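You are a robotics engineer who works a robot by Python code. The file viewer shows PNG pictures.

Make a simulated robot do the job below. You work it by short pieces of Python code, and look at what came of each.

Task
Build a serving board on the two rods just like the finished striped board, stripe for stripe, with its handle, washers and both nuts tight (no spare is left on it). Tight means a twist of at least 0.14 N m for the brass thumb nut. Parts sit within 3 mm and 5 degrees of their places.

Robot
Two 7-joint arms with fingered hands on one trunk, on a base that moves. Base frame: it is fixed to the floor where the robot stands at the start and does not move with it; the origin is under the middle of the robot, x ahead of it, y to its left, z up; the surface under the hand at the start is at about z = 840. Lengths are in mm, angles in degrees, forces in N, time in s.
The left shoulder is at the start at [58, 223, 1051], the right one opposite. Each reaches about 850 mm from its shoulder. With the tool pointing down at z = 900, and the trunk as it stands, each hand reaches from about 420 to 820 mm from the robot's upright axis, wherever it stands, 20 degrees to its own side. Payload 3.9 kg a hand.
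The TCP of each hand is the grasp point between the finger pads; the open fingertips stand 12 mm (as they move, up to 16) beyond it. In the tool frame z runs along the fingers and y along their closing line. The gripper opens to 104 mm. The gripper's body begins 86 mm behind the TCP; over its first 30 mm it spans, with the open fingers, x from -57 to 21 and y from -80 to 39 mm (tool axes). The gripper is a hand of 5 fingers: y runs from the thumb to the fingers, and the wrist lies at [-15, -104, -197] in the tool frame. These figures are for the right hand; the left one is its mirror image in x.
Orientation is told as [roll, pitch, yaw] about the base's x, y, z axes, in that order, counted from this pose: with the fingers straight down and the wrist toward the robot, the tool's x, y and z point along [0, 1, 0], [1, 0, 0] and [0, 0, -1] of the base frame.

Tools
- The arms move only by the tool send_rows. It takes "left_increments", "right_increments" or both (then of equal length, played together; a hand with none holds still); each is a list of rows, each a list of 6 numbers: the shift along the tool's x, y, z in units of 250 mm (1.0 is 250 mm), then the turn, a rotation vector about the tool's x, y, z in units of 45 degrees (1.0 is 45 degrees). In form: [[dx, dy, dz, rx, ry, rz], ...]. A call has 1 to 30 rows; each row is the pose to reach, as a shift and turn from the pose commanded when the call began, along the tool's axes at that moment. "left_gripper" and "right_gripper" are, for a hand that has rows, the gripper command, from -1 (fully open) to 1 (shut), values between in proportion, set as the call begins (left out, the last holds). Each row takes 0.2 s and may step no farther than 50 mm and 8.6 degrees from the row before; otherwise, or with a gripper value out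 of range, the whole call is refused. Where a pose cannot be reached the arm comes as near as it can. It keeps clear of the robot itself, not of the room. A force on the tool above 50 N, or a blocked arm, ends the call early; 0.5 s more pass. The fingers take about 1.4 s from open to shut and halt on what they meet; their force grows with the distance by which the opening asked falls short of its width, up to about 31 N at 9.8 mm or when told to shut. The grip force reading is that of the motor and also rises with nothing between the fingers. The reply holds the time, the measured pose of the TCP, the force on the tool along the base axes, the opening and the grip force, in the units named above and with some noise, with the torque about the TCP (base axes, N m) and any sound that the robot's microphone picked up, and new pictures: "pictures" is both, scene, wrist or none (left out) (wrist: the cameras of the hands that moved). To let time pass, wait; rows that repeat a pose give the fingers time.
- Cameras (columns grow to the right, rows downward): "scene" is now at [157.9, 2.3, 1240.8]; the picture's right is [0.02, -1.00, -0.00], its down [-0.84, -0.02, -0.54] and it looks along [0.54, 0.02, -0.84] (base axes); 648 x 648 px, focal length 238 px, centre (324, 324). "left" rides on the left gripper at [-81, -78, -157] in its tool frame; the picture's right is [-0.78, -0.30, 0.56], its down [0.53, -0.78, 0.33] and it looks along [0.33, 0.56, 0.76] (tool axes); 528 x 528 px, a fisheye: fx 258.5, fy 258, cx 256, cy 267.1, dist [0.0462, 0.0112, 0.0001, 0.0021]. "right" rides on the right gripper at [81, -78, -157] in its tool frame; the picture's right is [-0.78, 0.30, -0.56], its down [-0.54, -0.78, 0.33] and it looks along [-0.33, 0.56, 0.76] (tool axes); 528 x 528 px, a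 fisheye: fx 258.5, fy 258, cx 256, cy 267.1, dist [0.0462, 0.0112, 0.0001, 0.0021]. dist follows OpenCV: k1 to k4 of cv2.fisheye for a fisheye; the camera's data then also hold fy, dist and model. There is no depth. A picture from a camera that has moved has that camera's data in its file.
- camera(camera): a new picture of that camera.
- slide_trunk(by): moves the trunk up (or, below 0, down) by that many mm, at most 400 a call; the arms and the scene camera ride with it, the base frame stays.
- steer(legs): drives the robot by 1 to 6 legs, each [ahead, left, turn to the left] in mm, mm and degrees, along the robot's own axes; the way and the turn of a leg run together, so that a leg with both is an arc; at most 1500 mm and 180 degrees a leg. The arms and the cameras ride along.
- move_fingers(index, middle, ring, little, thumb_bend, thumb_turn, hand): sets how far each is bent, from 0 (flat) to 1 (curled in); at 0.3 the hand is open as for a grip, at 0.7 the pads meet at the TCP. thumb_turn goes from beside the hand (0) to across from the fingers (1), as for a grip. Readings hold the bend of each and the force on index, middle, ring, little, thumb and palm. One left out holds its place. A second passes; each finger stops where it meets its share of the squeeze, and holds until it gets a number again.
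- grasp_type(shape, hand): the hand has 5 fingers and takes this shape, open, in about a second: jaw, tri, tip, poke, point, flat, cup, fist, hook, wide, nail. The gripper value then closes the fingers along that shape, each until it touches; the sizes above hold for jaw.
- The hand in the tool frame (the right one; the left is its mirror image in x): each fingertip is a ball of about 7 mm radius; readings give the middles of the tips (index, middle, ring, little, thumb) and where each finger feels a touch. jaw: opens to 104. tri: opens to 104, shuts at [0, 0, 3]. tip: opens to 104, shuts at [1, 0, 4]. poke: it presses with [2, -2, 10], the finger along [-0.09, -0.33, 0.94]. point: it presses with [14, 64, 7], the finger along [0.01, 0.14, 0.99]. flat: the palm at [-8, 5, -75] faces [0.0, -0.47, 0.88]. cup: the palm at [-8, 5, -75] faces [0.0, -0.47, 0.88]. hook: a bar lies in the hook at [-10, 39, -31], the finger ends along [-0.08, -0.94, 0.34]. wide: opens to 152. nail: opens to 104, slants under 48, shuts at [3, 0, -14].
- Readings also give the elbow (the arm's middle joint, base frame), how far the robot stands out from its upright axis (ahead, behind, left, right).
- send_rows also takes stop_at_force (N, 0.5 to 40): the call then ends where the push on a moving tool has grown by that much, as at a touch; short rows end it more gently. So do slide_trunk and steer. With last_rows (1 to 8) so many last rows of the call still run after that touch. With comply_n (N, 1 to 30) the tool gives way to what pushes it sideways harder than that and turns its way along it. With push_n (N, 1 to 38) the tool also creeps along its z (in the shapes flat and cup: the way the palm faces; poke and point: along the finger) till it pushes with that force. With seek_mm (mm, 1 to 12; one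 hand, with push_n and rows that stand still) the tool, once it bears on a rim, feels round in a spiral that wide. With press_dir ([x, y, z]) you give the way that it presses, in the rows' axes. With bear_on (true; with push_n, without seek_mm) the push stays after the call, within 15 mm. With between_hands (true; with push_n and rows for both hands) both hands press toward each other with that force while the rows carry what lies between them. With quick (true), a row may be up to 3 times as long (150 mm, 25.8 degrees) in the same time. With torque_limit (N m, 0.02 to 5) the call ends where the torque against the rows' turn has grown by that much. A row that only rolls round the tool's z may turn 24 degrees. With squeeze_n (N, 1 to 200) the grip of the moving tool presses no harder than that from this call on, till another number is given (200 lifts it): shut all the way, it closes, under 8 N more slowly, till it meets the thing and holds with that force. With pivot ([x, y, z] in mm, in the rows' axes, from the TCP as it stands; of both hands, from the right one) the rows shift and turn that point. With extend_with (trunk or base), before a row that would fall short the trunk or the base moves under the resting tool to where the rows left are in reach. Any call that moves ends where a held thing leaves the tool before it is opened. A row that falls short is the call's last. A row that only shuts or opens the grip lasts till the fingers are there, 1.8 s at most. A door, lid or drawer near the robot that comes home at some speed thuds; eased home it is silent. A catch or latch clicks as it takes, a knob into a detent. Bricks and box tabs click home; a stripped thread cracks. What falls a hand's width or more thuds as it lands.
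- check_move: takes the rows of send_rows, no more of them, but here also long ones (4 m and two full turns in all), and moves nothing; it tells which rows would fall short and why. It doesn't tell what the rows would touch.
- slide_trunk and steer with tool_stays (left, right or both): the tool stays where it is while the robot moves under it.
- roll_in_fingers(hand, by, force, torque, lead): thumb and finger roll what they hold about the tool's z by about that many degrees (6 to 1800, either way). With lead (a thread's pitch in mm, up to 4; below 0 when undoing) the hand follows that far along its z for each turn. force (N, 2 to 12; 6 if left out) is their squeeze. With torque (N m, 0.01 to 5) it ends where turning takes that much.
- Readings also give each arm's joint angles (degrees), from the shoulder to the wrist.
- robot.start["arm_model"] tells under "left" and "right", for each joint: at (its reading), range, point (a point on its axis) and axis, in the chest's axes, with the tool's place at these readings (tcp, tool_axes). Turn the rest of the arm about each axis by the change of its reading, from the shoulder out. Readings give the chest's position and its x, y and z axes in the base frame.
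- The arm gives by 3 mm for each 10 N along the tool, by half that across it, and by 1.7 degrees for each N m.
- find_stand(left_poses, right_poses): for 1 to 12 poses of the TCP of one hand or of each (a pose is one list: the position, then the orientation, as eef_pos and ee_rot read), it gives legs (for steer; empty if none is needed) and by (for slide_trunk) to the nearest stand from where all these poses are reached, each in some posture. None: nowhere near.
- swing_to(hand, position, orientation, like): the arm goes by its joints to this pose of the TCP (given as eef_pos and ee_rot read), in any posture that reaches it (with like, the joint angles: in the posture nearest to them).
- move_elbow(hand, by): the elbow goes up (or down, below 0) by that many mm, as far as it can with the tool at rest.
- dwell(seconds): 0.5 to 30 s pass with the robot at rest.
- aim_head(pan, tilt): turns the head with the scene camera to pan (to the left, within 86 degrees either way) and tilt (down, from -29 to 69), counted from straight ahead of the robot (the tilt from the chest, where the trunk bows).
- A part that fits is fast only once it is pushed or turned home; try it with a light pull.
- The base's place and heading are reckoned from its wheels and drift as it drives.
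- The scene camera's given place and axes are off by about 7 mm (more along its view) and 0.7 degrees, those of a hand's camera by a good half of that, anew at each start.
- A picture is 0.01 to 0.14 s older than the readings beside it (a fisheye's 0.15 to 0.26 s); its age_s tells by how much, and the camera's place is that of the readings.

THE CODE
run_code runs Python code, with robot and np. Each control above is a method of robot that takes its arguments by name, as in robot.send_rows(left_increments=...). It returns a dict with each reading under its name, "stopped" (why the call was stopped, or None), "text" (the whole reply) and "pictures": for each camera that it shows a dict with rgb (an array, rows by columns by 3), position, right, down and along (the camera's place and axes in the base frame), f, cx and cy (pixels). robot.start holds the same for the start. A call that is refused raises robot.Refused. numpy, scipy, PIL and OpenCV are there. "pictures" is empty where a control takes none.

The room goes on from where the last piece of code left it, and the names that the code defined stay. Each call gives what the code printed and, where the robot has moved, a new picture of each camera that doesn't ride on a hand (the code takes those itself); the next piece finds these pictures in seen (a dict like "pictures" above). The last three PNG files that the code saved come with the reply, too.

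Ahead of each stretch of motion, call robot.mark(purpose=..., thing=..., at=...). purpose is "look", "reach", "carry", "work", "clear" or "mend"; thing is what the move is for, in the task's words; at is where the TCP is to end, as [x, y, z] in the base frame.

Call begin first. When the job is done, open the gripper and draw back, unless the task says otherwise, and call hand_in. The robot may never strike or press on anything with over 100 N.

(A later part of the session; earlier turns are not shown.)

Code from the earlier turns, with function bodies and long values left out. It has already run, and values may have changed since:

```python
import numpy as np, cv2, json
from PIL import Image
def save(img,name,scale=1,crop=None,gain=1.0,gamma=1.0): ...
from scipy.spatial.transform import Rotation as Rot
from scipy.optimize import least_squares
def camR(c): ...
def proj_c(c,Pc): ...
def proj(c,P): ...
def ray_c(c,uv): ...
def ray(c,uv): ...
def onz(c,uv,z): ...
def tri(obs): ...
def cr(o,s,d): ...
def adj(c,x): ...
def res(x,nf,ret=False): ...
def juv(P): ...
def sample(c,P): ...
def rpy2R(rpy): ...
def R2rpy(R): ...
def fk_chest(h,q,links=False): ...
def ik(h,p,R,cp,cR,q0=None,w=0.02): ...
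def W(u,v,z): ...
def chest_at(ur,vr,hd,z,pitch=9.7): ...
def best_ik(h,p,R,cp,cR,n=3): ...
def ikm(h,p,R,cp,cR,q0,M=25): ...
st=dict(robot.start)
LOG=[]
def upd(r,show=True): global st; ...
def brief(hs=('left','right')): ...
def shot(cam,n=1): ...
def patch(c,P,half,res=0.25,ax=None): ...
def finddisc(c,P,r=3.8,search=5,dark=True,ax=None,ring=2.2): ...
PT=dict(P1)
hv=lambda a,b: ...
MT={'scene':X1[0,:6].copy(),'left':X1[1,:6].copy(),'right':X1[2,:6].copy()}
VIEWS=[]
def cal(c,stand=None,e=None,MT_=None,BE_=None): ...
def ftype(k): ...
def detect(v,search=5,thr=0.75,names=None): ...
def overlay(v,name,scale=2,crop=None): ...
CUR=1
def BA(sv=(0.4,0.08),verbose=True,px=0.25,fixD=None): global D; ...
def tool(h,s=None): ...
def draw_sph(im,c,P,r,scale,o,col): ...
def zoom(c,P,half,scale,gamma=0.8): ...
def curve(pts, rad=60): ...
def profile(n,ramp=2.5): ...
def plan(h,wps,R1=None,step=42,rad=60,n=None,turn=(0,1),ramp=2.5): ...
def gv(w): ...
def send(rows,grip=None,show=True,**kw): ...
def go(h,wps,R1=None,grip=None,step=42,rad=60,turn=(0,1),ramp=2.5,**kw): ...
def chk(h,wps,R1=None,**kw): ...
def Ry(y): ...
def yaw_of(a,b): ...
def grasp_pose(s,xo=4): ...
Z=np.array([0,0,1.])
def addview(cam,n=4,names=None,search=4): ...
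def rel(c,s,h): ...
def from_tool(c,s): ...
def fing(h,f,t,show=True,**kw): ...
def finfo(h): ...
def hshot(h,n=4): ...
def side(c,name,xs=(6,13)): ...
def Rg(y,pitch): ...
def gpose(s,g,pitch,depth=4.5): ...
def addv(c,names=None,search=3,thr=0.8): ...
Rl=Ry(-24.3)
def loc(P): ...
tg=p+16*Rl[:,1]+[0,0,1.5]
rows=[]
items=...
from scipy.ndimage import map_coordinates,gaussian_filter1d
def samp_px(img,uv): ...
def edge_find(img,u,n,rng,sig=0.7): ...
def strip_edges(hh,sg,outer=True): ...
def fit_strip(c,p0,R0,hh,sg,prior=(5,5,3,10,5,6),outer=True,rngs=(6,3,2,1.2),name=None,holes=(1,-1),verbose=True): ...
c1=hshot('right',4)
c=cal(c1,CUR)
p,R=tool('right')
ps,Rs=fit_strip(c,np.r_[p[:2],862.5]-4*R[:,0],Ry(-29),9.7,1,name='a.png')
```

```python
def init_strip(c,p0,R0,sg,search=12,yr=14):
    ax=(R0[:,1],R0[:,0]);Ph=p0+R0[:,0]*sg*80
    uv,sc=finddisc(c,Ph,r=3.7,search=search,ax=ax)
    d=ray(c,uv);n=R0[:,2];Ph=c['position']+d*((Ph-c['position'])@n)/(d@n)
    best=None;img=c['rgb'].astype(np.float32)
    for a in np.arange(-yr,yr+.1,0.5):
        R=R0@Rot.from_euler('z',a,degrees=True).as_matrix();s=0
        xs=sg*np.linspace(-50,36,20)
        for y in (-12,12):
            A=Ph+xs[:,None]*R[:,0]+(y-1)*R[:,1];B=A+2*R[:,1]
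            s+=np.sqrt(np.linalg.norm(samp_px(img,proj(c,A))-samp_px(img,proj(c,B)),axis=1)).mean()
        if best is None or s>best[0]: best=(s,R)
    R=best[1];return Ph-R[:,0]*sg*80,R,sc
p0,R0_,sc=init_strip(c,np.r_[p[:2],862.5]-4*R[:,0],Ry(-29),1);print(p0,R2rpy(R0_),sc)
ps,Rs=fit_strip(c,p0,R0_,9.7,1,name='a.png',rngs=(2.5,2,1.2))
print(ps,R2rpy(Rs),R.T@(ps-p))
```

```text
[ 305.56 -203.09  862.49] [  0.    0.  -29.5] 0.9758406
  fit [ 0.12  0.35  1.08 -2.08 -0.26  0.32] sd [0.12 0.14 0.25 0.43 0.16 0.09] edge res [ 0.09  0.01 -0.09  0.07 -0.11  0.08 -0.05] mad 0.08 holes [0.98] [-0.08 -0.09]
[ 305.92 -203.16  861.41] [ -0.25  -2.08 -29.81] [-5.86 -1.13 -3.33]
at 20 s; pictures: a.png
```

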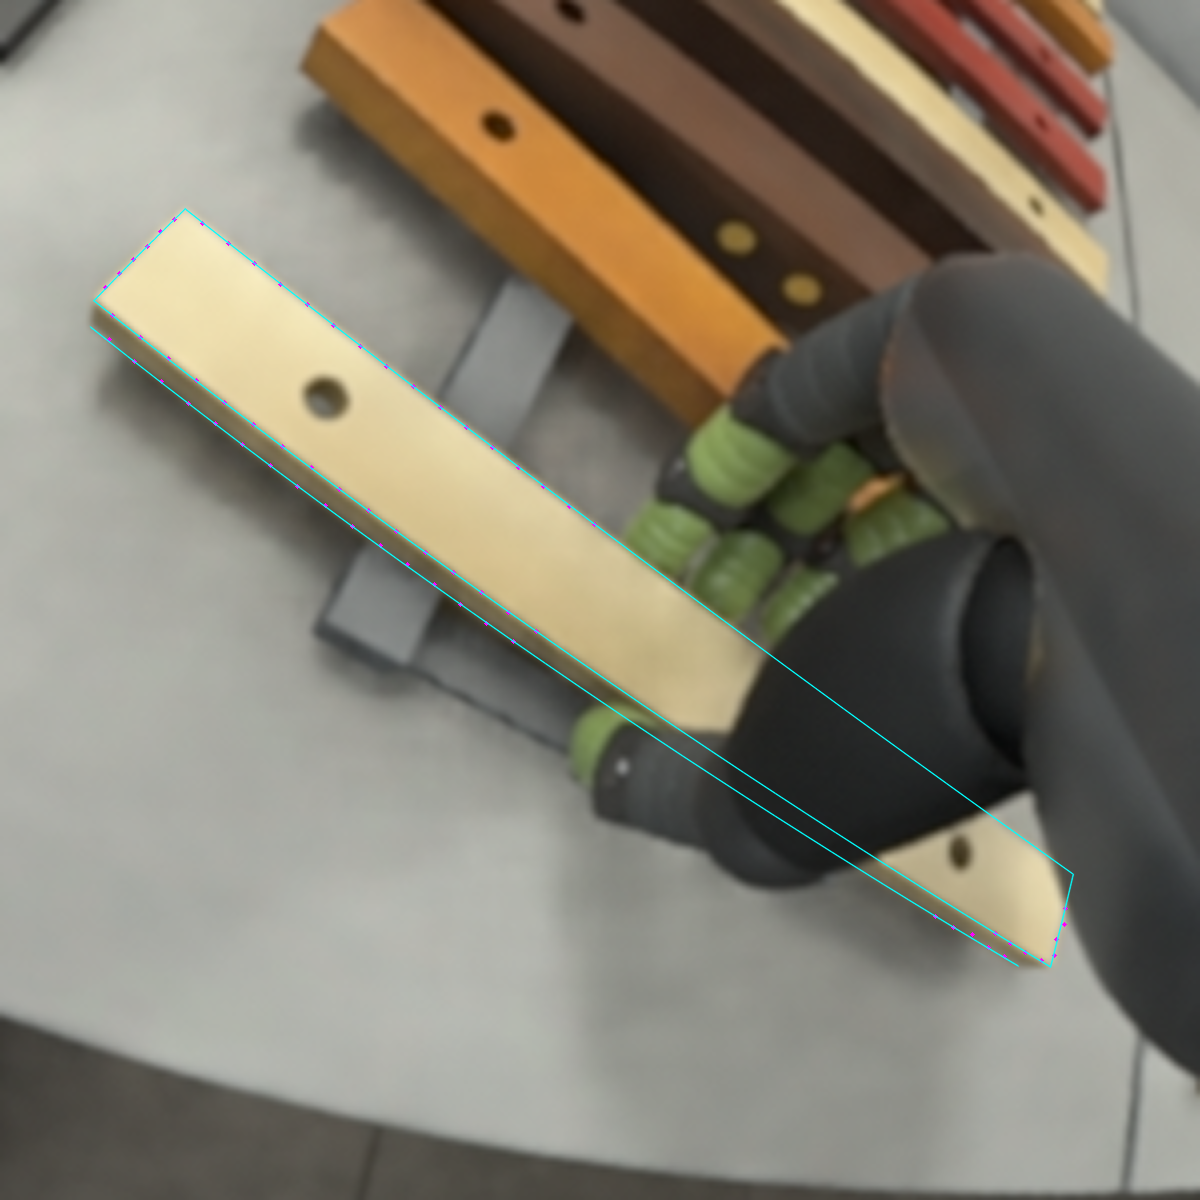

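```python
p,R=tool('right');tg=p+1.3*Z-0.8*R[:,1]
robot.mark(purpose='reach',thing='cream strip (stripe 1)',at=tg.tolist())
send({'right':plan('right',[tg],Ry(-25),n=1)},show=False)
r=send({'right':[[0]*6]},{'right':gv(19)},squeeze_n=12);finfo('right')
def inhand(h,hh,init=None,name='a.png',n=4,**kw):
    c=cal(hshot(h,n),CUR);p,R=tool(h);sg=1 if h=='right' else -1
    t,Rr=init if init is not None else (np.array([-4.*sg,0,-1]),np.eye(3))
    p0,R0,sc=init_strip(c,p+R@t,R@Rr,sg)
    ps,Rs=fit_strip(c,p0,R0,hh,sg,name=name,rngs=(2.5,2,1.2),**kw)
    t,Rr=R.T@(ps-p),R.T@Rs
    print('  in hand',t,'rot',np.degrees(Rot.from_matrix(Rr).as_rotvec()),'world',ps,R2rpy(Rs))
    return t,Rr
IH=inhand('right',9.7)
```

```text
t 22.3 stopped: None chest [20.3, 213.1, 1205.8]
  right [307.4, -198.5, 859.5] [0.0, 0.3, -25.1] F [0.7, 0.2, -0.6] T [0.02, -0.01, 0.04] w 20.1 g 8.1 q [12.7, 68.5, -34.3, 129.7, -152.2, 68.8, -116.8]
  >> ["right joints allow a turn about the tool's z of: [50.0, -40.0]"]
  bend [0.61, 0.62, 0.64, 0.66, 0.63, 1.0] ff [5.7, 2.0, 1.3, 0.0, 8.7, 0.1] 
  tips [[6.1, 18.2, 4.2], [-11.7, 17.3, 3.7], [-28.3, 15.8, -0.6], [-42.9, 15.9, -11.7], [0.6, -17.2, 3.5]] 
  touch [[7.0, 14.0, 4.6], [-10.7, 12.2, 4.3], [-27.0, 10.4, -0.8], None, [-0.3, -11.4, 3.0]] jaw
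  fit [ 0.11 -0.75 -1.75 -1.02 -0.49  0.09] sd [0.17 0.16 0.28 0.45 0.2  0.11] edge res [ 0.11  0.01 -0.15  0.16 -0.12  0.17  0.02] mad 0.10 holes [0.97] [-0.16 -0.13]
  in hand [-5.67  1.14 -2.75] rot [-0.99 -0.54  6.09] world [ 306.04 -204.12  862.24] [ -0.52  -0.72 -31.19]
at 22 s; pictures: scene, a.png
```

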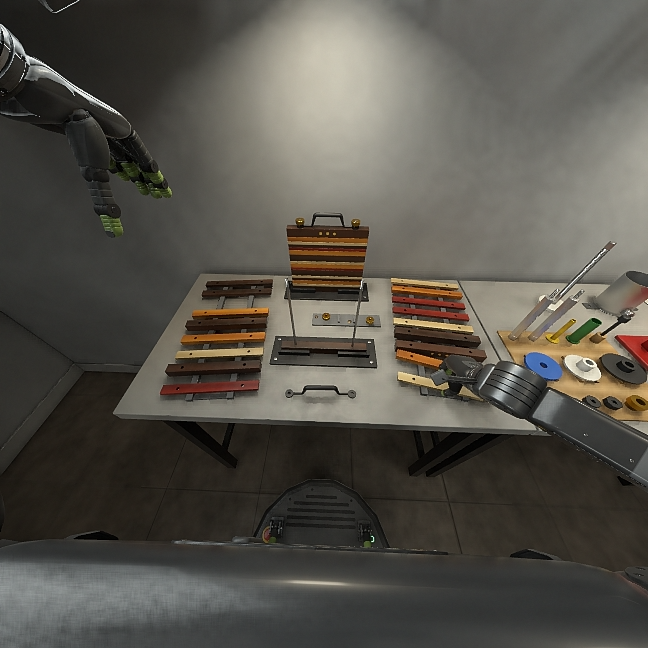

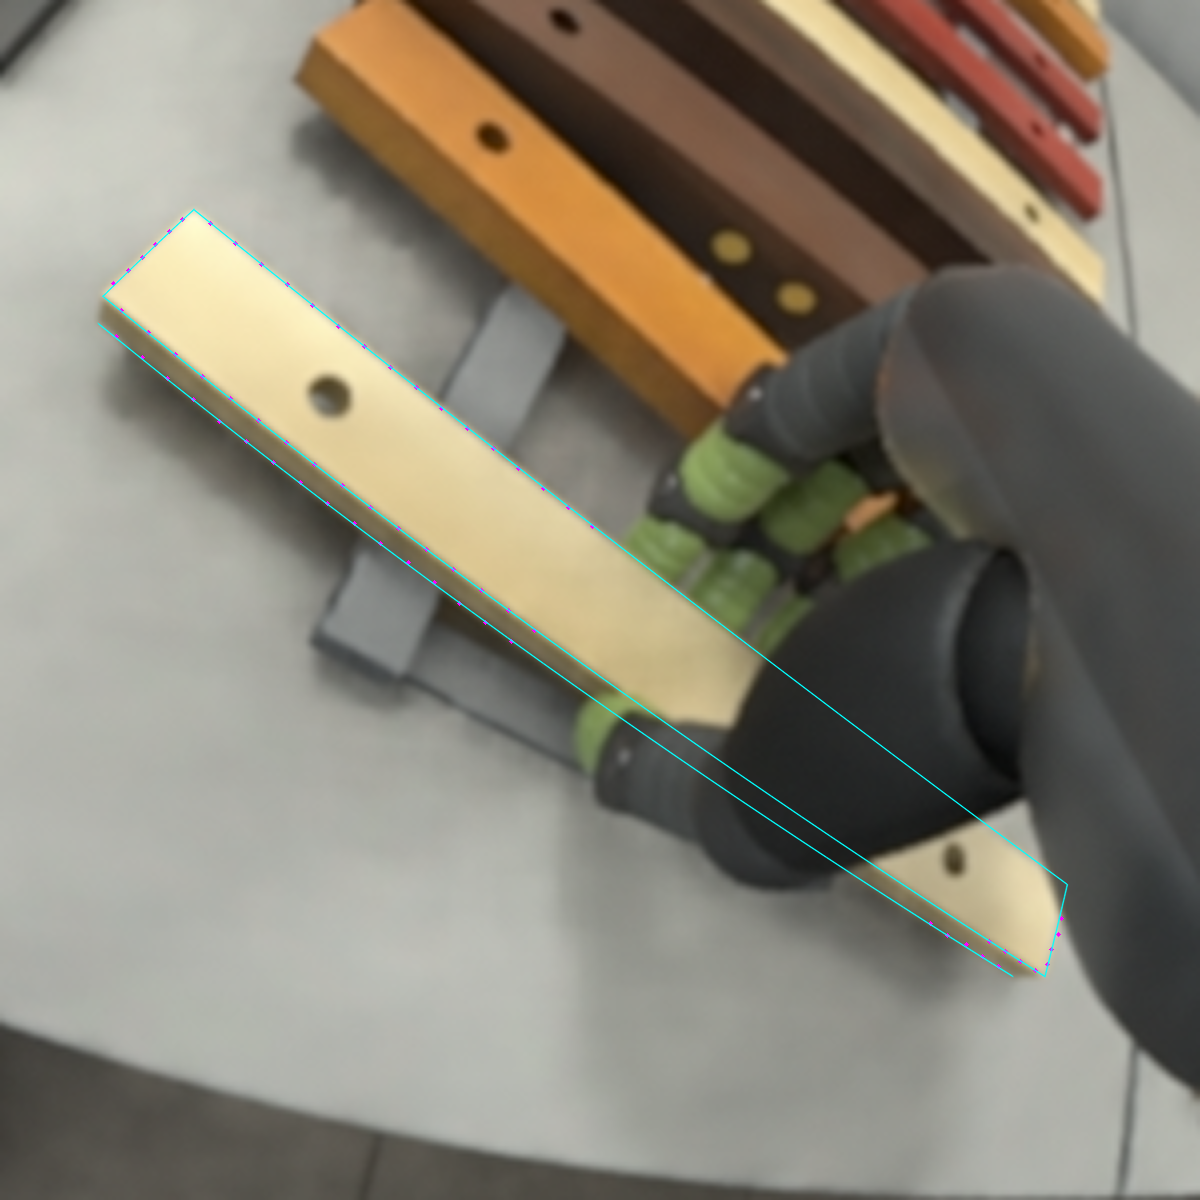

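```python
ROD={'L':np.array([*PT['rbL'][:2],*PT['rbL'][:2]]),'R':np.array([*PT['rbR'][:2],*PT['rbR'][:2]])}  # xy at z=880 and z=1100
def rodP(k,z,x=None):
    x=ROD[k] if x is None else x;z=np.atleast_1d(z);f=((z-880)/220.)[:,None]
    return np.c_[x[:2]*(1-f)+x[2:]*f,z]
def rod_img(c,k,zs,half=10,res=0.1):
    P=rodP(k,zs);d=P.mean(0)-c['position'];a=np.cross(d,Z);a/=np.linalg.norm(a)
    t=np.arange(-half,half+1e-6,res);G=P[:,None,:]+t[None,:,None]*a
    return sample(c,G),t,a,P
def rod_obs(c,k,zr=(890,1100),search=3,rr=3.0,seg=14):
    out=[];H=c['rgb'].shape[0]
    for z0 in np.arange(zr[0],zr[1]-seg+1,seg):
        zs=np.arange(z0,z0+seg,0.5);im,t,a,P=rod_img(c,k,zs)
        uv=proj(c,P)
        if uv.min()<8 or uv.max()>H-8 or (c.get('model') and np.hypot(*(uv-[c['cx'],c['cy']]).T).max()>292): continue
        pr=im.mean(0);g=np.linalg.norm(gaussian_filter1d(pr,3,axis=0,order=1),axis=1)*10
        n=int(rr*10);sc=np.sqrt(g[:-2*n]*g[2*n:]);tt=t[n:-n];m=abs(tt)<=search
        i=np.argmax(sc*m)
        if abs(tt[i])<search-.15 and sc[i]>3: out.append((proj(c,P.mean(0)+a*tt[i])[0],z0+seg/2-.25,a,np.linalg.norm(P.mean(0)-c['position']),sc[i],tt[i]))
    return out
def fit_rods(cs,search=3,verbose=True):
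    for k in 'LR':
        ob=[(c,o) for c in cs for o in rod_obs(c,k,search=search)]
        def f(x):
            r=[]
            for c,(uv,z,a,dist,sc,tt) in ob:
                d=ray(c,uv);n=np.cross(d,Z);n/=np.linalg.norm(n)
                r.append((rodP(k,z,x)[0]-c['position'])@n/(dist/1200))
            return np.r_[r,(x[:2]-x[2:])/3]
        s=least_squares(f,ROD[k],loss='cauchy',f_scale=1.0);ROD[k]=s.x
        if verbose: print(k,s.x,len(ob),'mad',np.median(abs(s.fun)).round(2),np.sqrt(np.diag(np.linalg.inv(s.jac.T@s.jac))))
allc=[cal(v['c'],v['stand'],v['e']) for v in VIEWS]
fit_rods(allc,3.5,False);fit_rods(allc,1.5)
print(np.linalg.norm(ROD['L'][2:]-ROD['R'][2:]),np.linalg.norm(ROD['L'][:2]-ROD['R'][:2]),yaw_of(ROD['L'][2:],ROD['R'][2:]))
rows=[]
for k in 'LR':
    row=[]
    for i in (0,1,3,4,5,7,8,10,11):
        im=rod_img(allc[i],k,np.arange(1120,1060,-.125),10,.125)[0].copy();im[:,80]=(255,0,255);im[int((1120-1106)*8)]=(0,255,255);row.append(im)
    rows.append(np.hstack(row))
save(np.vstack(rows),'a.png')
```

```text
L [529.74 138.18 529.97 138.09] 118 mad 0.36 [0.24 0.13 0.27 0.12]
R [480.08 -13.84 480.32 -14.28] 155 mad 0.48 [0.14 0.13 0.15 0.13]
160.26356046239943 159.92284225925917 -18.049206775918215
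at 22 s; pictures: a.png
```

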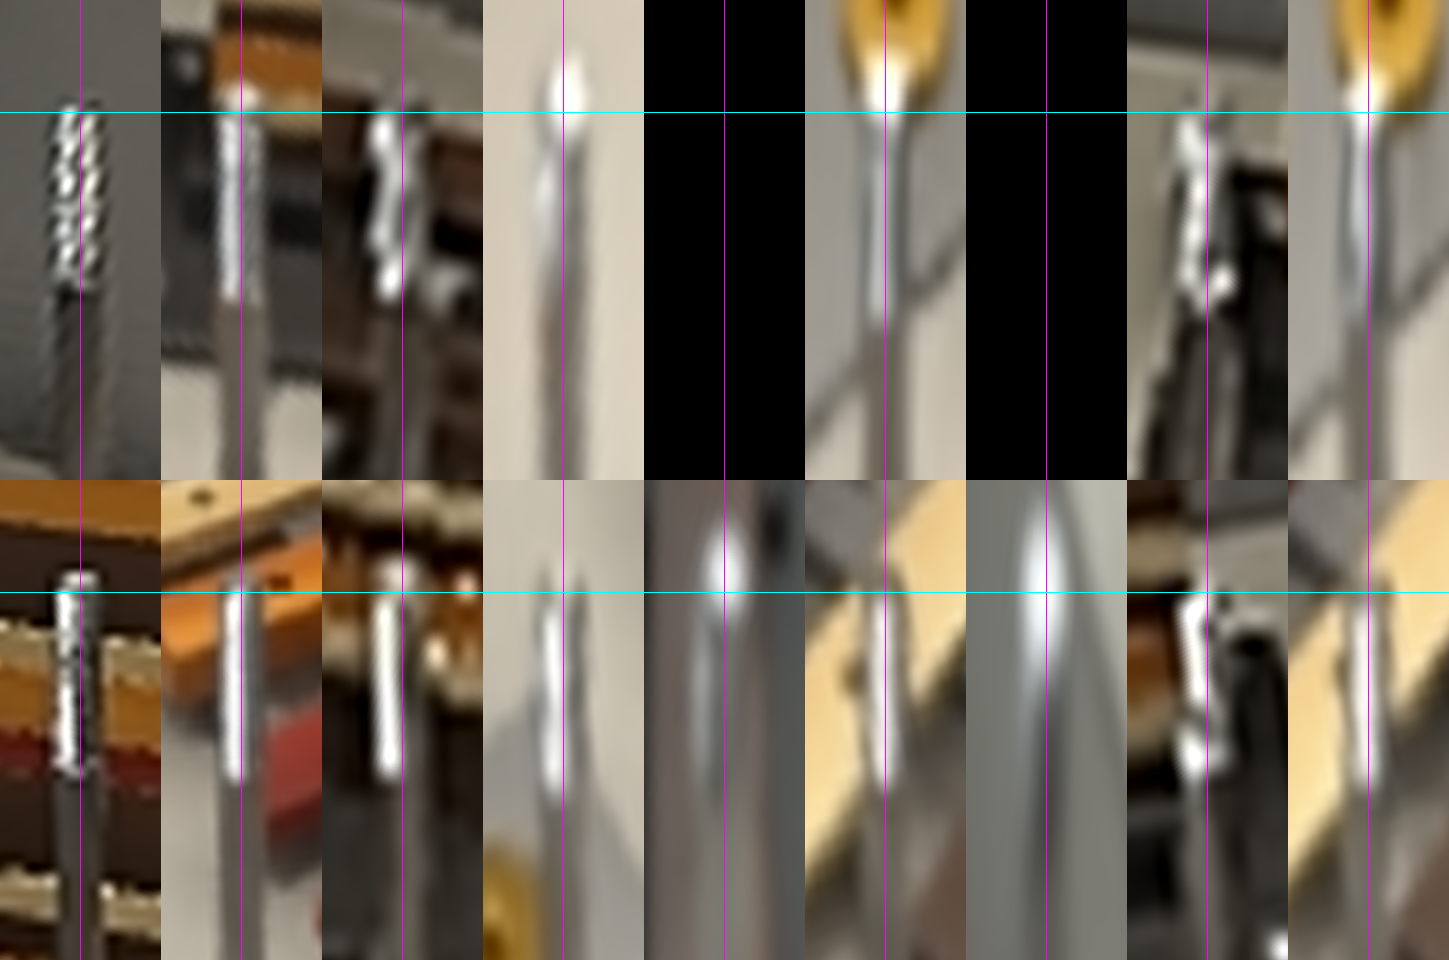

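```python
ZT=1106.3
def rod_frame(z=1100):
    a,b=rodP('L',z)[0],rodP('R',z)[0];return (a+b)/2,yaw_of(a,b)
def place_pose(IH,hh,zbot,tilt=(0,0),off=(0,0,0)):
    # tool pose that puts the strip's bottom centre on the rods' mid line at height zbot
    m,y=rod_frame(min(zbot,1106));t,Rr=IH;rv=np.degrees(Rot.from_matrix(Rr).as_rotvec())
    Rs=Ry(y+off[2])@Rot.from_rotvec(np.radians([tilt[0],tilt[1],0])).as_matrix()
    R=Rs@Rr.T;pb=np.r_[m[:2],zbot]+Ry(y)@[off[0],off[1],0]
    return pb-Rs[:,2]*hh-R@t,R
def JW(u,v,z):
    m,y=rod_frame();R=Ry(y);return np.r_[(m+R[:,1]*u+R[:,0]*v)[:2],z]
def flat(IH):
    t,Rr=IH;return t,Rot.from_euler('z',Rot.from_matrix(Rr).as_rotvec()[2]).as_matrix()
p,R=tool('right');tg,Rt=place_pose(flat(IH),9.7,ZT+10)
wps=[p+90*Z,JW(-75,-230,1150),tg+22*Z,tg]
print(tg,R2rpy(Rt),chk('right',wps,Rt,turn=(.15,.85))[:200])
robot.mark(purpose='carry',thing='cream strip (stripe 1)',at=place_pose(flat(IH),9.7,877)[0].tolist())
r=go('right',wps,Rt,rad=[70,110,22],turn=(.15,.85),step=38);finfo('right')
IH=inhand('right',9.7,IH)
```

```text
[ 505.21   67.68 1123.25] [  0.     0.   -11.95] every row is in reach
right fingertips at the last pose, as now bent (base frame): [[524.0, 71.0, 1119.0], [519.0, 54.0, 1119.0], [515.0, 38.0, 1123.0], [511.0, 23.0, 1135.0], [488.0, 73.0, 1120.0]]
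t 27.0 stopped: None chest [22.8, 213.6, 1207.0]
  right [503.3, 68.7, 1123.7] [-0.2, -0.2, -11.8] F [-0.2, -0.3, -0.2] T [0.01, 0.04, -0.03] w 18.8 g 2.0 q [93.5, 17.6, -72.3, 101.6, -120.7, 97.8, -109.0]
  >> ["right joints allow a turn about the tool's z of: [110.0, -50.0]"]
  bend [0.61, 0.62, 0.64, 0.66, 0.63, 1.0] ff [1.9, 0.7, 0.6, 0.0, 3.2, 0.0] 
  tips [[6.1, 18.2, 4.2], [-10.6, 18.3, 4.3], [-27.0, 14.5, -0.5], [-42.9, 15.9, -11.7], [-0.3, -18.2, 2.2]] 
  touch [[6.5, 12.3, 4.2], [-10.0, 10.8, 3.7], [-27.4, 10.5, 0.1], None, [0.4, -11.7, 2.9]] jaw
  fit [ 0.92  0.54  1.42 -2.55 -1.14  0.43] sd [0.29 0.15 0.28 0.5  0.29 0.14] edge res [ 0.17 -0.01 -0.16  0.14 -0.16  0.2   0.19] mad 0.16 holes [0.93, 0.96] [-1.22 -0.24 -0.13 -0.75]
  in hand [-4.99  0.55 -1.31] rot [-3.48 -1.82  7.02] world [ 502.81   63.71 1125.03] [ -1.78  -3.8  -18.76]
at 27 s; pictures: scene, a.png
```

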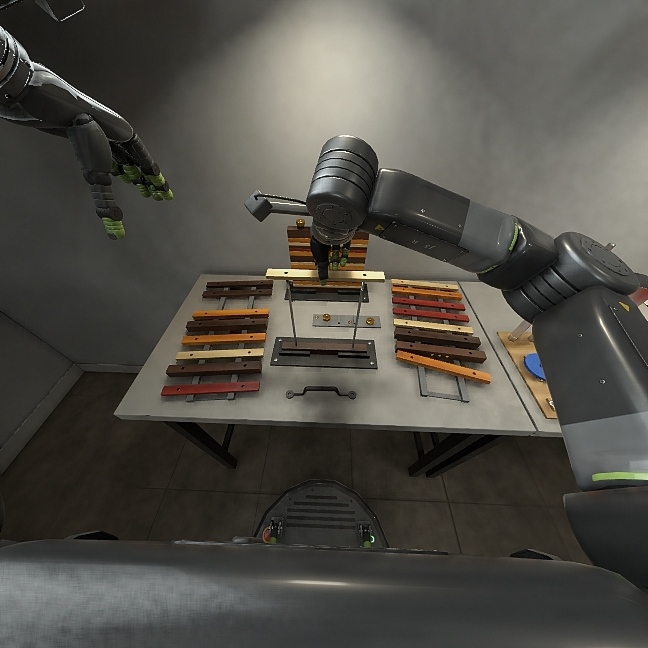

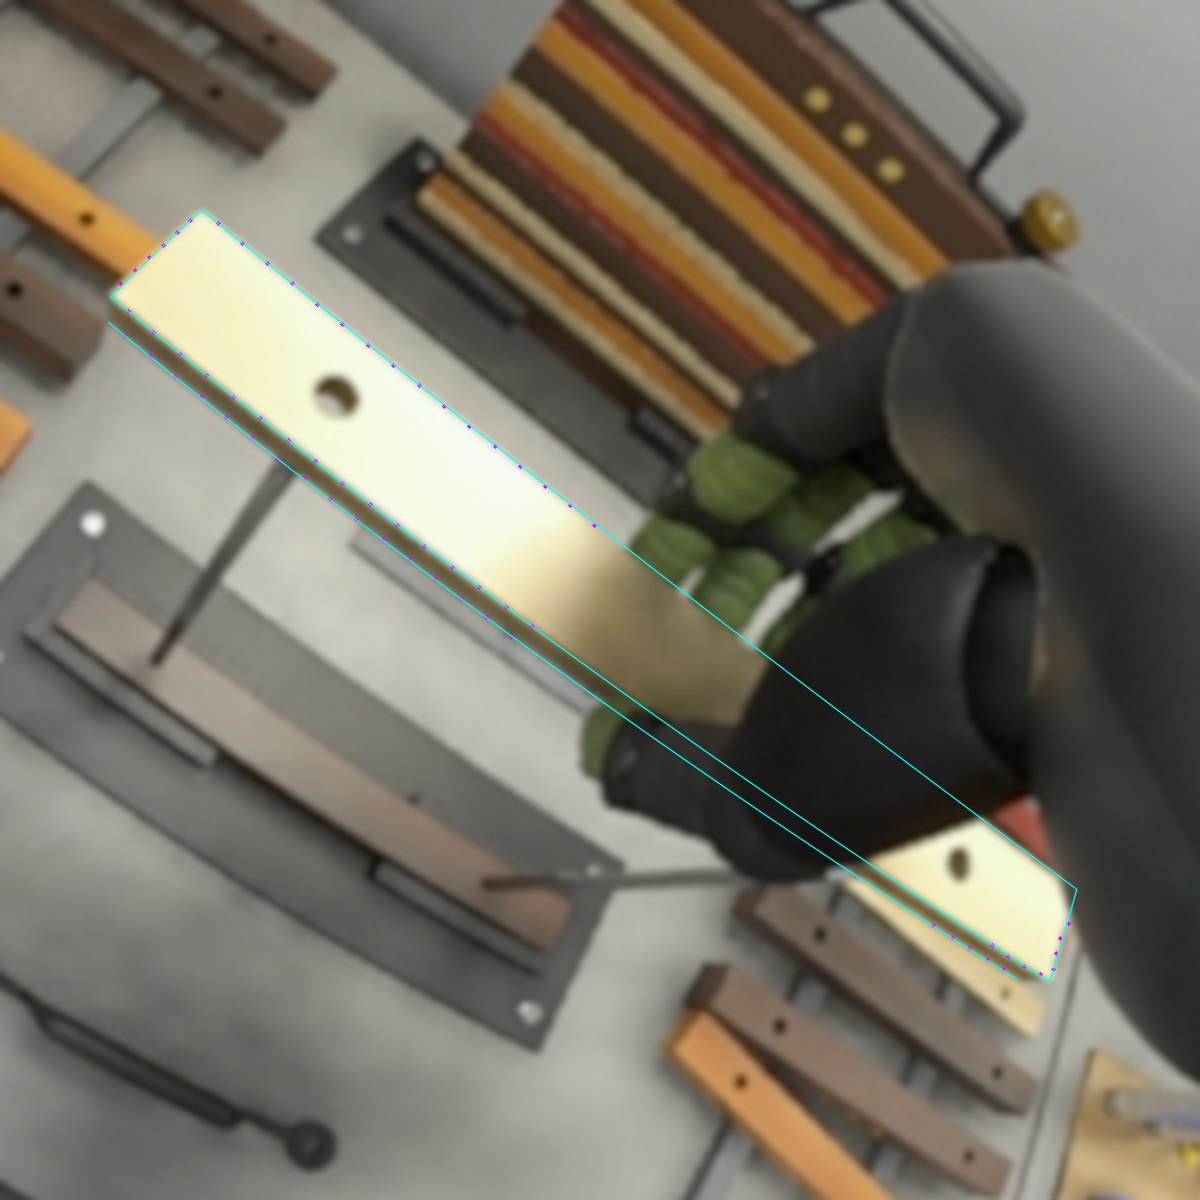

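```python
r=send({'right':[[0]*6]},{'right':1},squeeze_n=10);finfo('right')
GONE={'R1a','R1b','R2a','R2b'}
def static(): return [k for k in PT if k not in GONE]
def refine_view(v,sv=(0.5,0.1),px=0.2):
    ks=list(v['obs'])
    if len(ks)<3: return
    P=np.array([PT[k] for k in ks]);uv=np.array([v['obs'][k] for k in ks])
    f=lambda e:np.r_[((proj(cal(v['c'],v['stand'],e),P)-uv)/px).ravel(),e/([sv[0]]*3+[sv[1]]*3)]
    s=least_squares(f,np.zeros(6),loss='cauchy',f_scale=2);v['e']=s.x
    r=np.linalg.norm(s.fun[:-6].reshape(-1,2),axis=1)*px
    for k,q in zip(ks,r):
        if q>0.7: v['obs'].pop(k)
    v['rms']=np.sqrt(np.mean(r[r<0.7]**2)/2) if (r<.7).any() else 9
def look(cam,n=4,keep=False,show=True):
    c=shot(cam,n)
    if cam!='scene': c=from_tool(c,st)
    v=dict(c=c,stand=CUR,obs={},e=np.zeros(6));detect(v,3,0.8,static());refine_view(v)
    if keep: VIEWS.append(v)
    if show: print('  ',cam,len(v['obs']),'rms %.2f'%v.get('rms',0),v['e'])
    return cal(c,CUR,v['e'])
cR_,cS_,cL_=look('right',keep=True),look('scene',keep=True),look('left',keep=True)
IH=inhand('right',9.7,IH)
p,R=tool('right');ps,Rs=p+R@IH[0],R@IH[1]
ims=[]
for c in (cS_,cL_):
    im,o=zoom(c,ps,90,6)
    for k in 'LR': draw_sph(im,c,rodP(k,ZT)[0],3,6,o,(255,0,255))
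    for s_ in (1,-1): draw_sph(im,c,ps+s_*80*Rs[:,0],3,6,o,(0,255,255))
    ims.append(im)
Image.fromarray(ims[0][300:800]).save('b.png');Image.fromarray(ims[1]).save('c.png')
```

```text
t 27.8 stopped: None chest [22.9, 213.6, 1207.0]
  right [503.5, 68.9, 1123.7] [-0.2, -0.2, -11.8] F [-0.8, 0.2, -0.1] T [-0.01, -0.03, -0.02] w 19.9 g 10.1 q [93.6, 17.6, -72.3, 101.6, -120.7, 97.8, -109.0]
  >> ["right joints allow a turn about the tool's z of: [110.0, -50.0]"]
  bend [0.62, 0.63, 0.64, 0.67, 0.63, 1.0] ff [5.9, 2.2, 1.2, 0.1, 9.3, 0.0] 
  tips [[6.1, 18.2, 4.2], [-10.5, 16.6, 4.1], [-27.0, 14.5, -0.5], [-43.3, 14.4, -12.3], [-0.3, -16.8, 2.7]] 
  touch [[7.2, 12.9, 4.1], [-10.5, 12.2, 3.6], [-27.4, 9.7, 0.3], None, [0.4, -11.8, 3.1]] jaw
   right 24 rms 0.10 [ 0.09 -0.72  1.7   0.06  0.04 -0.02]
   scene 34 rms 0.12 [ 0.17 -0.07  0.03 -0.01 -0.   -0.01]
   left 24 rms 0.11 [ 0.05 -0.04  0.45  0.05 -0.01 -0.08]
  fit [ 1.09 -0.12 -0.1   0.76 -0.71  0.13] sd [0.33 0.16 0.34 0.5  0.3  0.14] edge res [ 0.15  0.   -0.17  0.1  -0.13  0.23  0.04] mad 0.14 holes [0.93, 0.93] [-1.47 -0.52 -0.42 -0.81]
  in hand [-4.62  1.07 -1.43] rot [-2.67 -2.47  7.18] world [ 503.6    64.16 1125.15] [ -2.47  -3.04 -18.92]
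at 28 s; pictures: scene, a.png, b.png, c.png
```

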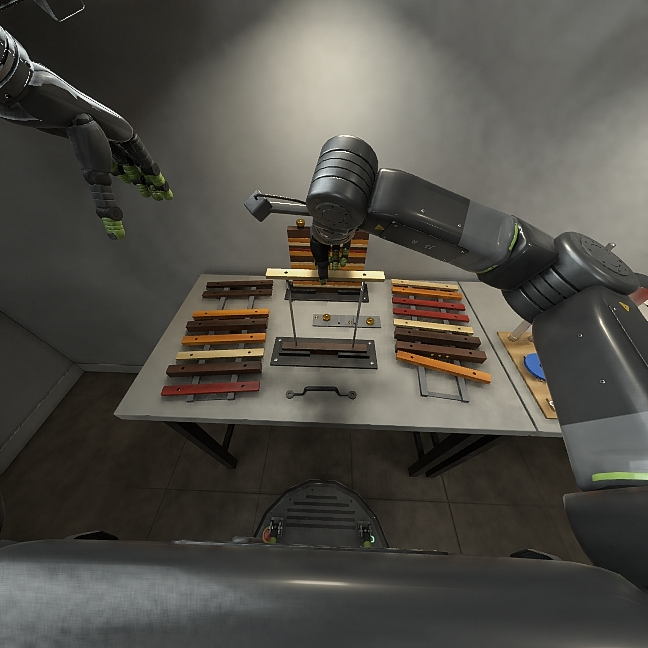

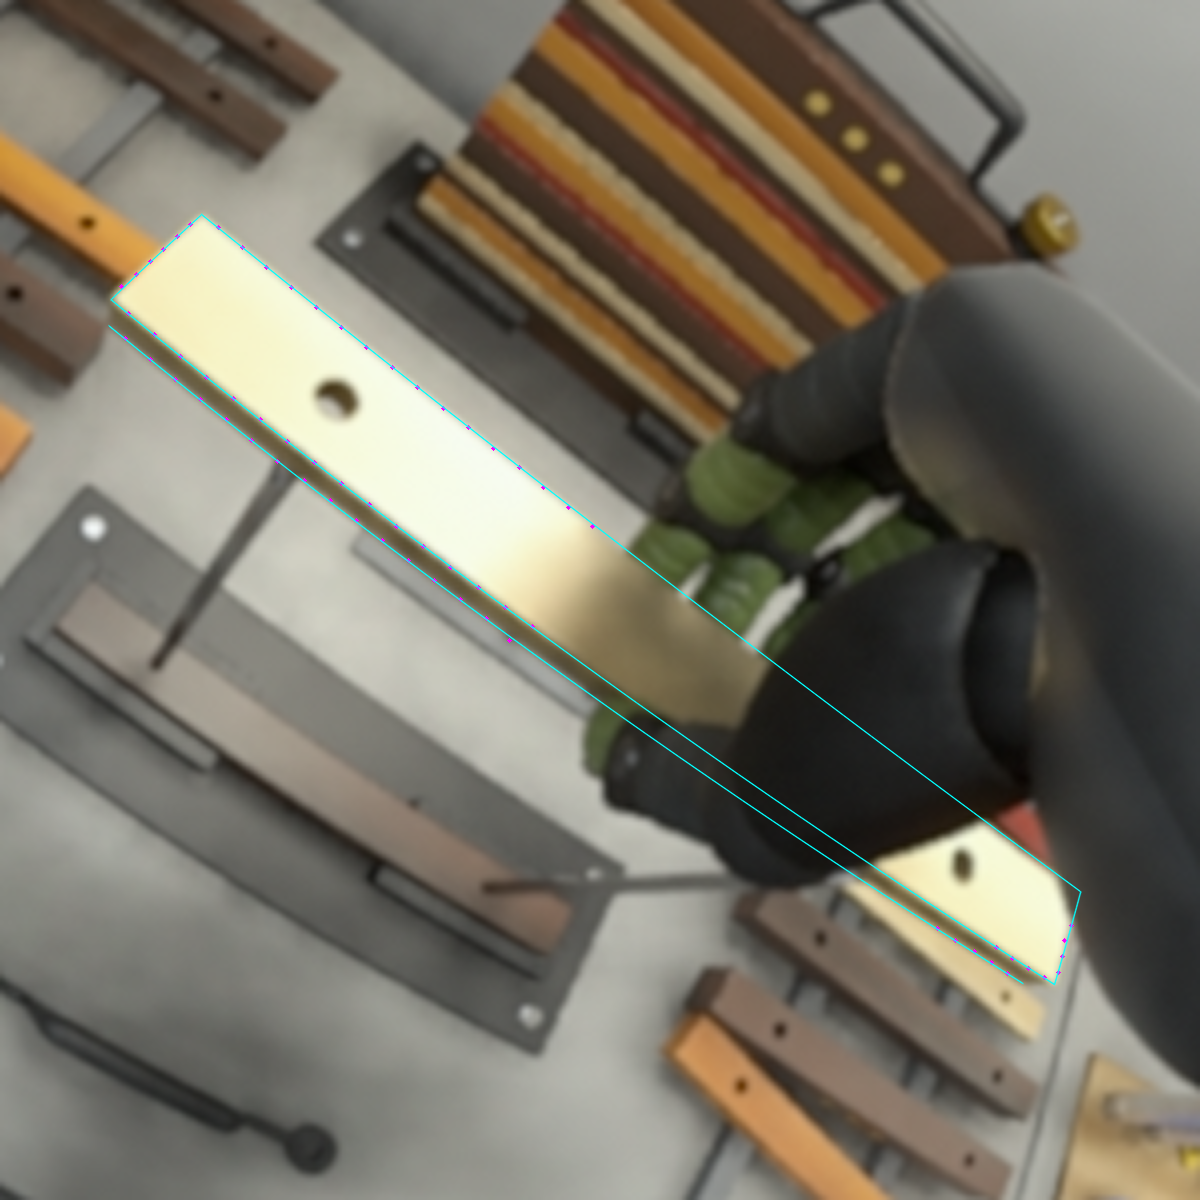

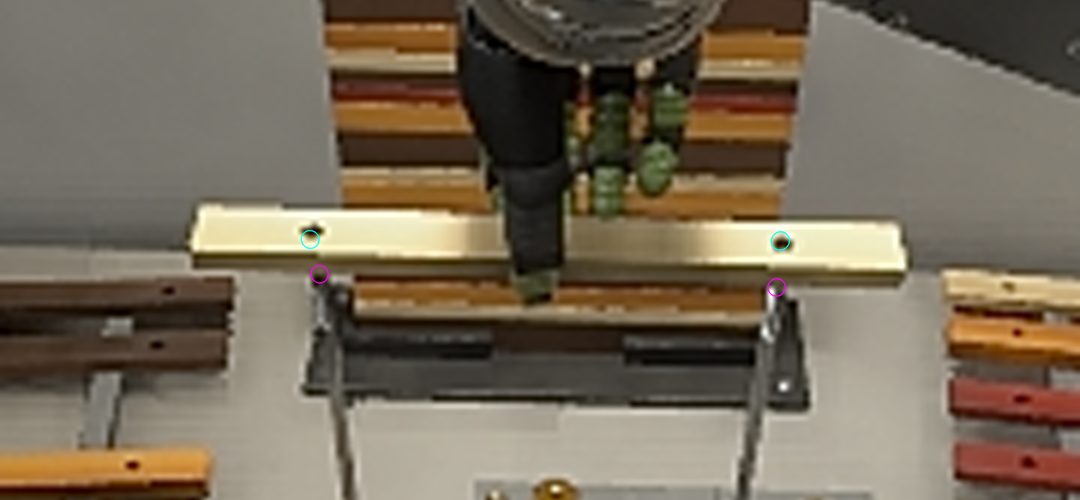

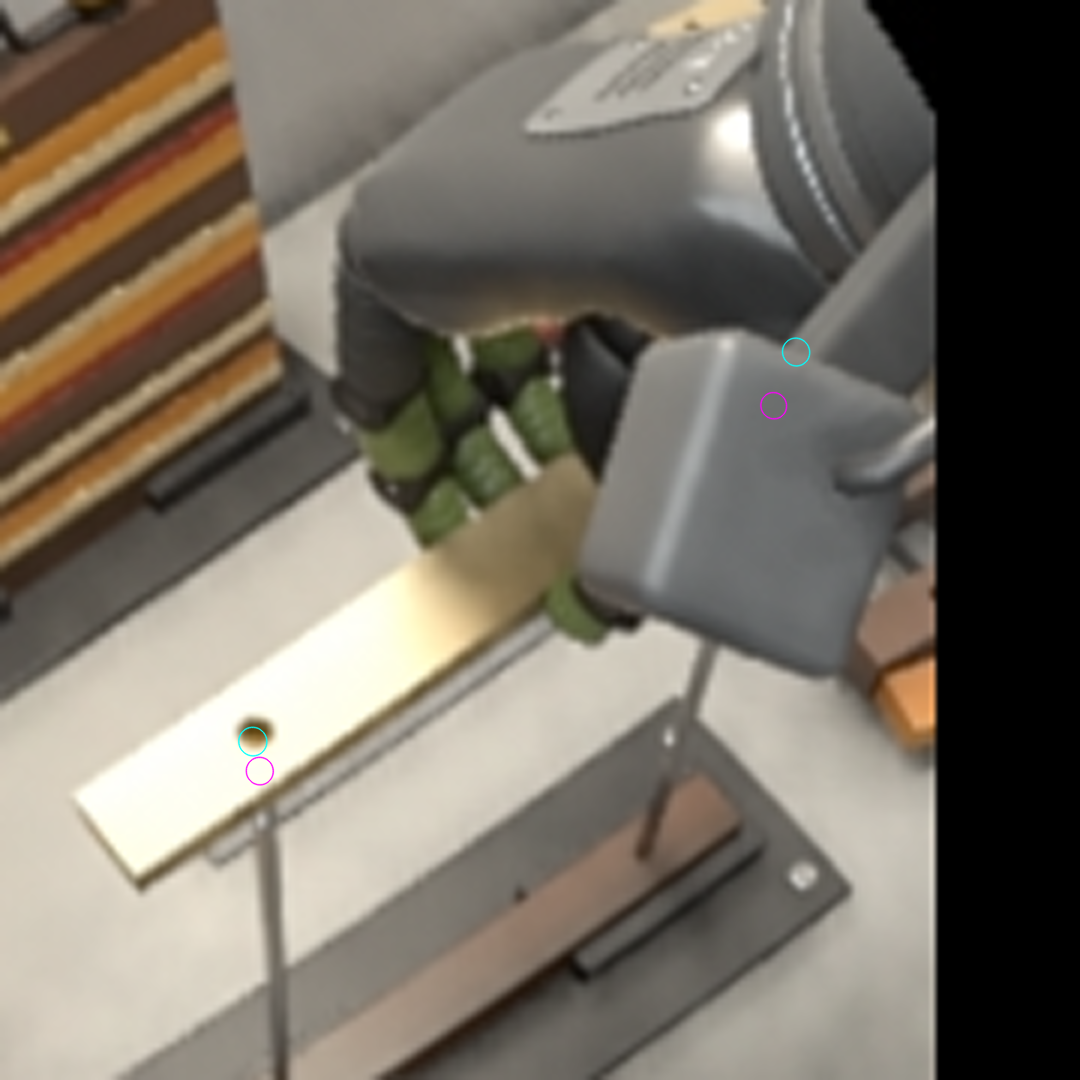

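```python
BA(sv=(0.6,0.08),fixD=160)
allc=[cal(v['c'],v['stand'],v['e']) for v in VIEWS]
fit_rods(allc[:12],1.5)
cR_,cS_,cL_=allc[-3:]
for c in (cR_,cS_,cL_):
    for k in 'LR': print(c['cam'],k,[(int(o[1]),round(float(o[5]),1)) for o in rod_obs(c,k,search=2)])
```

```text
scene [11.17 -3.82 -9.16  0.23 -0.16 -0.61] sd [1.92 1.82 2.45 0.09 0.1  0.11]
left [-3.15  3.68 10.71  0.21 -0.12  0.02] sd [1.99 1.83 2.42 0.12 0.08 0.11]
right [ 3.39  1.87  0.28  0.14 -0.71  0.14] sd [1.98 1.89 2.45 0.09 0.09 0.11]
BE {0: array([ 0.43,  1.47, -0.38]), 1: array([0., 0., 0.])} D 160.00444164432375 0.04895152797171572
scene 53 rms px 0.09 [-0.03 -0.07 -0.02 -0.    0.   -0.01]
left 40 rms px 0.09 [-0.32 -0.06  0.22 -0.06 -0.03 -0.06]
right 33 rms px 0.08 [-0.07 -0.21  0.25  0.05  0.    0.04]
scene 43 rms px 0.12 [0.09 0.1  0.14 0.03 0.01 0.02]
left 33 rms px 0.09 [-0.16 -0.03 -0.47  0.05 -0.02  0.04]
right 34 rms px 0.10 [ 0.34  0.29 -0.51  0.03 -0.02  0.07]
scene 41 rms px 0.10 [-0.16 -0.02 -0.04  0.   -0.01 -0.01]
left 35 rms px 0.09 [ 0.23  0.44  0.11 -0.03  0.07  0.04]
right 30 rms px 0.13 [-0.45  0.45 -0.28 -0.05 -0.03 -0.08]
right 12 rms px 0.12 [-0.29 -0.31 -0.28 -0.02 -0.04  0.05]
scene 40 rms px 0.09 [ 0.08 -0.01 -0.1  -0.01 -0.   -0.  ]
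left 34 rms px 0.10 [ 0.11 -0.11  0.    0.03 -0.02  0.05]
right 11 rms px 0.11 [-0.16 -0.42 -0.04  0.04  0.04 -0.1 ]
right 8 rms px 0.09 [ 0.77  0.43  0.11 -0.05  0.    0.03]
right 24 rms px 0.08 [-0.   -0.15  0.75  0.02  0.01 -0.02]
scene 34 rms px 0.11 [ 0.13 -0.03 -0.02 -0.01 -0.   -0.  ]
left 24 rms px 0.10 [ 0.01 -0.09  0.3   0.03 -0.01 -0.06]
L [529.27 138.3  529.46 138.1 ] 119 mad 0.35 [0.24 0.13 0.26 0.11]
R [480.21 -13.9  480.46 -14.47] 152 mad 0.47 [0.14 0.15 0.16 0.14]
right L [(896, -0.2), (910, -0.1), (924, -0.1), (938, -0.1), (952, -0.1), (966, -0.1), (980, -0.2), (994, -0.0), (1008, -0.1), (1022, -0.1), (1036, -0.1), (1050, -0.0), (1064, -0.0), (1078, -0.0), (1092, -0.1)]
right R [(896, -0.3), (910, -0.3), (924, -0.2), (938, 1.2), (952, 1.5), (966, -0.1), (980, 1.0), (994, 0.1), (1008, 0.3), (1022, 0.5), (1036, 0.7), (1050, -1.8), (1064, -0.3), (1078, 1.1), (1092, 0.9)]
scene L [(896, -0.0), (910, 0.1), (924, 0.3), (938, -0.2), (952, 0.3), (966, -0.2), (980, 0.2), (994, -0.1), (1008, 0.2), (1022, -0.0), (1036, 0.2), (1050, 0.4), (1064, -1.4)]
scene R [(896, 1.0), (910, -0.1), (924, 0.2), (938, -0.0), (952, 0.2), (966, -0.0), (980, -0.2), (994, 0.3), (1008, -0.0), (1022, -0.0), (1036, -0.0), (1050, -0.6), (1064, -0.1), (1078, -0.2), (1092, 0.5)]
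left L [(896, -0.1), (910, 0.2), (924, 0.3), (938, 0.2), (952, -0.2), (966, -0.0), (980, 0.3), (994, 0.2), (1008, -0.2), (1022, -0.2), (1036, -0.0), (1050, 0.2), (1064, -0.0), (1078, -0.0), (1092, -1.7)]
left R [(896, 0.5), (910, 0.2), (924, 0.6), (938, 1.4), (952, -1.3), (966, 1.5), (980, 0.2), (994, 0.2), (1008, 0.1)]
at 28 s; pictures: none, as the robot has not moved
```

```python
def strip_model(hh,sg,kind):
    E=[]
    def seg(a,b,n,tag,out):
        a=np.array(a,float);b=np.array(b,float)
        for f in np.linspace(0,1,n): E.append((a+(b-a)*f,(b-a)/np.linalg.norm(b-a),tag,np.array(out,float)))
    n=14 if kind!='scene' else 10
    for s in ((sg,-sg) if kind=='scene' else (sg,)):
        x0=28 if s==sg else 50
        seg((s*x0,12,0),(s*116,12,0),n,0,(0,1,0));seg((s*x0,-12,0),(s*116,-12,0),n,1,(0,-1,0));seg((s*x0,-12,hh),(s*116,-12,hh),n,2,(0,-.5,1))
        seg((s*120,-8,0),(s*120,8,0),5 if kind!='scene' else 3,3,(s,0,0))
    if kind=='own':
        seg((-sg*92,-12,0),(-sg*116,-12,0),5,1,(0,-1,0));seg((-sg*84,-12,hh),(-sg*114,-12,hh),5,2,(0,-.5,1));seg((-sg*120,-9,0),(-sg*120,1,0),3,3,(-sg,0,0))
    return [np.array([e[i] for e in E]) for i in range(4)]
def hole_edge(c,P,R,r0=3.75,rg=1.3):
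    a=np.linspace(0,2*np.pi,20,endpoint=False);Dd=np.cos(a)[:,None]*R[:,0]+np.sin(a)[:,None]*R[:,1]
    u=proj(c,P+r0*Dd);T=proj(c,P+r0*Dd+0.1*np.cross(R[:,2],Dd))-u;T/=np.linalg.norm(T,axis=1)[:,None];n=np.c_[-T[:,1],T[:,0]]
    n*=np.sign(((u-u.mean(0))*n).sum(1))[:,None]
    t,g=edge_find(c['rgb'].astype(np.float32),u,n,rg);w=np.clip(g/4,0,1)
    s=least_squares(lambda x:np.r_[(n@x[:2]+x[2]-t)*w/0.2,x[2]/0.7],np.zeros(3),loss='cauchy')
    return proj(c,P)[0]+s.x[:2],s.x[2],np.median(abs(s.fun))*0.2
def fit_multi(cs,p0,R0,hh,sg,prior=(4,4,3,4,3,5),rngs=(2.5,1.8,1.2),verbose=True,name=None):
    # cs: list of (camera, kind)
    nb=3;x=np.zeros(6+nb*len(cs));M=[strip_model(hh,sg,k) for c,k in cs]
    pose=lambda x:(p0+R0@x[:3],R0@Rot.from_rotvec(np.radians(x[3:6])).as_matrix())
    for it,rg in enumerate(rngs):
        p,R=pose(x);O=[]
        for (c,kind),(X,Dr,tag,out) in zip(cs,M):
            u=proj(c,p+X@R.T);d=proj(c,p+(X+Dr)@R.T)-u;d/=np.linalg.norm(d,axis=1)[:,None];n=np.c_[-d[:,1],d[:,0]]
            n*=np.sign(((proj(c,p+(X+out)@R.T)-u)*n).sum(1))[:,None]
            t,g=edge_find(c['rgb'].astype(np.float32),u,n,rg if kind!='scene' else min(rg,1.5));tu=u+t[:,None]*n;w=np.clip(g/8,0,1)
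            Hn=c['rgb'].shape[0];w=w*((u>5)&(u<Hn-5)).all(1)
            if kind=='other' : w=w*np.where(tag==2,0.3,1)
            H=[]
            for s_ in ((1,-1) if kind!='other' else (1,)):
                Ph=np.array([s_*sg*80,0,0.]);uv,sc=finddisc(c,p+R@Ph,r=3.7,search=3,ax=(R[:,1],R[:,0]),ring=2.2 if(s_==1 or kind=='scene') else 1.6)
                if uv is None or sc<0.8: continue
                if kind!='scene' and s_==1:
                    Q=c['position']+ray(c,uv)*((p-c['position'])@R[:,2])/(ray(c,uv)@R[:,2]);uv=hole_edge(c,Q,R)[0]
                H.append((Ph,uv,0.15 if s_==1 and kind!='scene' else 0.2))
            O.append((tu,n,w,H))
        def f(x,parts=False):
            p,R=pose(x);r=[]
            for i,((c,kind),(X,Dr,tag,out),(tu,n,w,H)) in enumerate(zip(cs,M,O)):
                b=x[6+nb*i:6+nb*i+nb];bias=np.where(tag==2,b[1],b[0])+np.where(tag==1,b[2],0)
                r.append((((proj(c,p+X@R.T)-tu)*n).sum(1)+bias)*w/0.45)
                r.append(np.concatenate([(proj(c,p+R@Ph)[0]-uv)/s for Ph,uv,s in H]) if H else np.zeros(0))
            if parts: return r
            r.append(x[:6]/np.array(prior));r.append(x[6:]/np.tile([0.4,0.3,0.15],len(cs)));return np.concatenate(r)
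        s=least_squares(f,x,loss='cauchy',f_scale=2 if it==0 else 1.2);x=s.x
    p,R=pose(x);sd=np.sqrt(np.diag(np.linalg.inv(s.jac.T@s.jac)));r=f(x,True)
    if verbose:
        print('  fit',x[:6],'sd',sd[:6])
        for i,(c,kind) in enumerate(cs): print('    ',kind,'bias',x[6+nb*i:6+nb*i+nb],'mad %.2f'%(np.median(abs(r[2*i]))*.45),'holes',r[2*i+1]*.18)
    if name:
        ims=[]
        for (c,kind),(tu,n,w,H) in zip(cs,O):
            half,sc=(140,3) if kind=='own' else ((70,6) if kind=='scene' else (105,4));im,o=zoom(c,p+R[:,0]*(sg*20 if kind!='scene' else 0),half,sc)
            for a,b in (((-120,-12,0),(120,-12,0)),((-120,12,0),(120,12,0)),((-120,-12,hh),(120,-12,hh)),((120,-12,0),(120,12,0)),((-120,-12,0),(-120,12,0))):
                Q=p+np.linspace(a,b,30)@R.T;cv2.polylines(im,[np.round(((proj(c,Q)-o)*sc-.5)*16).astype(np.int32)],False,(0,255,255),1,cv2.LINE_AA,4)
            for s_ in (1,-1):
                a=np.linspace(0,2*np.pi,30);Q=p+np.c_[s_*80+3.75*np.cos(a),3.75*np.sin(a),0*a]@R.T;cv2.polylines(im,[np.round(((proj(c,Q)-o)*sc-.5)*16).astype(np.int32)],False,(255,0,255),1,cv2.LINE_AA,4)
            ims.append(im)
        Image.fromarray(np.hstack(ims[:2])).save(name)
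    return p,R
def gap(ps,Rs,hh):
    m,y=rod_frame();Rj=Ry(y);out=[]
    for k,s_ in (('L',1),('R',-1)):
        B=ps+Rs@[s_*80,0,hh];d=Rj.T@(B-rodP(k,ZT)[0]);out.append([d[0],d[1],-d[2]])
    return np.array(out)
for cs in ([(cR_,'own'),(cS_,'scene'),(cL_,'other')],[(cR_,'own'),(cS_,'scene')],[(cR_,'own'),(cL_,'other')],[(cR_,'own')]):
    a,b=fit_multi(cs,ps,Rs,9.7,1,name='a.png' if len(cs)==3 else None);print(a,R2rpy(b),'gap (v,u,z)',gap(a,b,9.7).ravel())
    if len(cs)==3: ps3,Rs3=a,b
```

```text
fit [-1.68  0.73 -0.9   1.56  2.08 -1.1 ] sd [0.15 0.16 0.29 1.43 0.18 0.1 ]
     own bias [-0.27 -0.85  0.01] mad 0.06 holes [ 0.15 -0.24 -0.4   0.02]
     scene bias [-0.01 -0.06  0.02] mad 0.27 holes [ 0.05  0.06  0.13 -0.31]
     other bias [ 0.17 -0.21 -0.2 ] mad 0.07 holes [ 0.52 -0.17]
[ 503.71   62.39 1126.16] [ -0.43  -1.46 -17.86] gap (v,u,z) [-0.03 -1.03  9.56  0.23 -1.23 10.77]
  fit [-1.83  0.64 -1.03  2.23  2.19 -1.17] sd [0.16 0.19 0.33 1.55 0.19 0.1 ]
     own bias [-0.2  -0.98 -0.02] mad 0.07 holes [ 0.28 -0.06 -0.34  0.11]
     scene bias [ 0.03 -0.05  0.04] mad 0.25 holes [ 0.09  0.01  0.19 -0.3 ]
[ 503.57   62.29 1126.29] [ -0.32  -0.79 -17.81] gap (v,u,z) [-0.15 -1.33  9.84  0.11 -1.35 10.74]
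  fit [-1.54  0.99 -0.69  2.08  1.35 -0.82] sd [0.11 0.16 0.29 1.2  0.16 0.09]
     own bias [-0.04 -0.71  0.02] mad 0.06 holes [ 0.06 -0.33  0.07  0.04]
     other bias [ 0.13 -0.16 -0.04] mad 0.08 holes [0.1  0.02]
[ 504.01   62.43 1125.96] [ -1.15  -0.94 -18.16] gap (v,u,z) [-0.04 -0.42  8.36  0.26 -1.47 11.56]
  fit [-1.54  0.99 -0.58  2.78  1.33 -0.83] sd [0.15 0.19 0.33 1.21 0.23 0.12]
     own bias [ 0.07 -0.82 -0.04] mad 0.05 holes [ 0.01 -0.24  0.02  0.05]
[ 504.01   62.41 1125.85] [ -1.16  -0.23 -18.18] gap (v,u,z) [-0.05 -0.52  8.23  0.24 -1.59 11.48]
at 28 s; pictures: a.png
```

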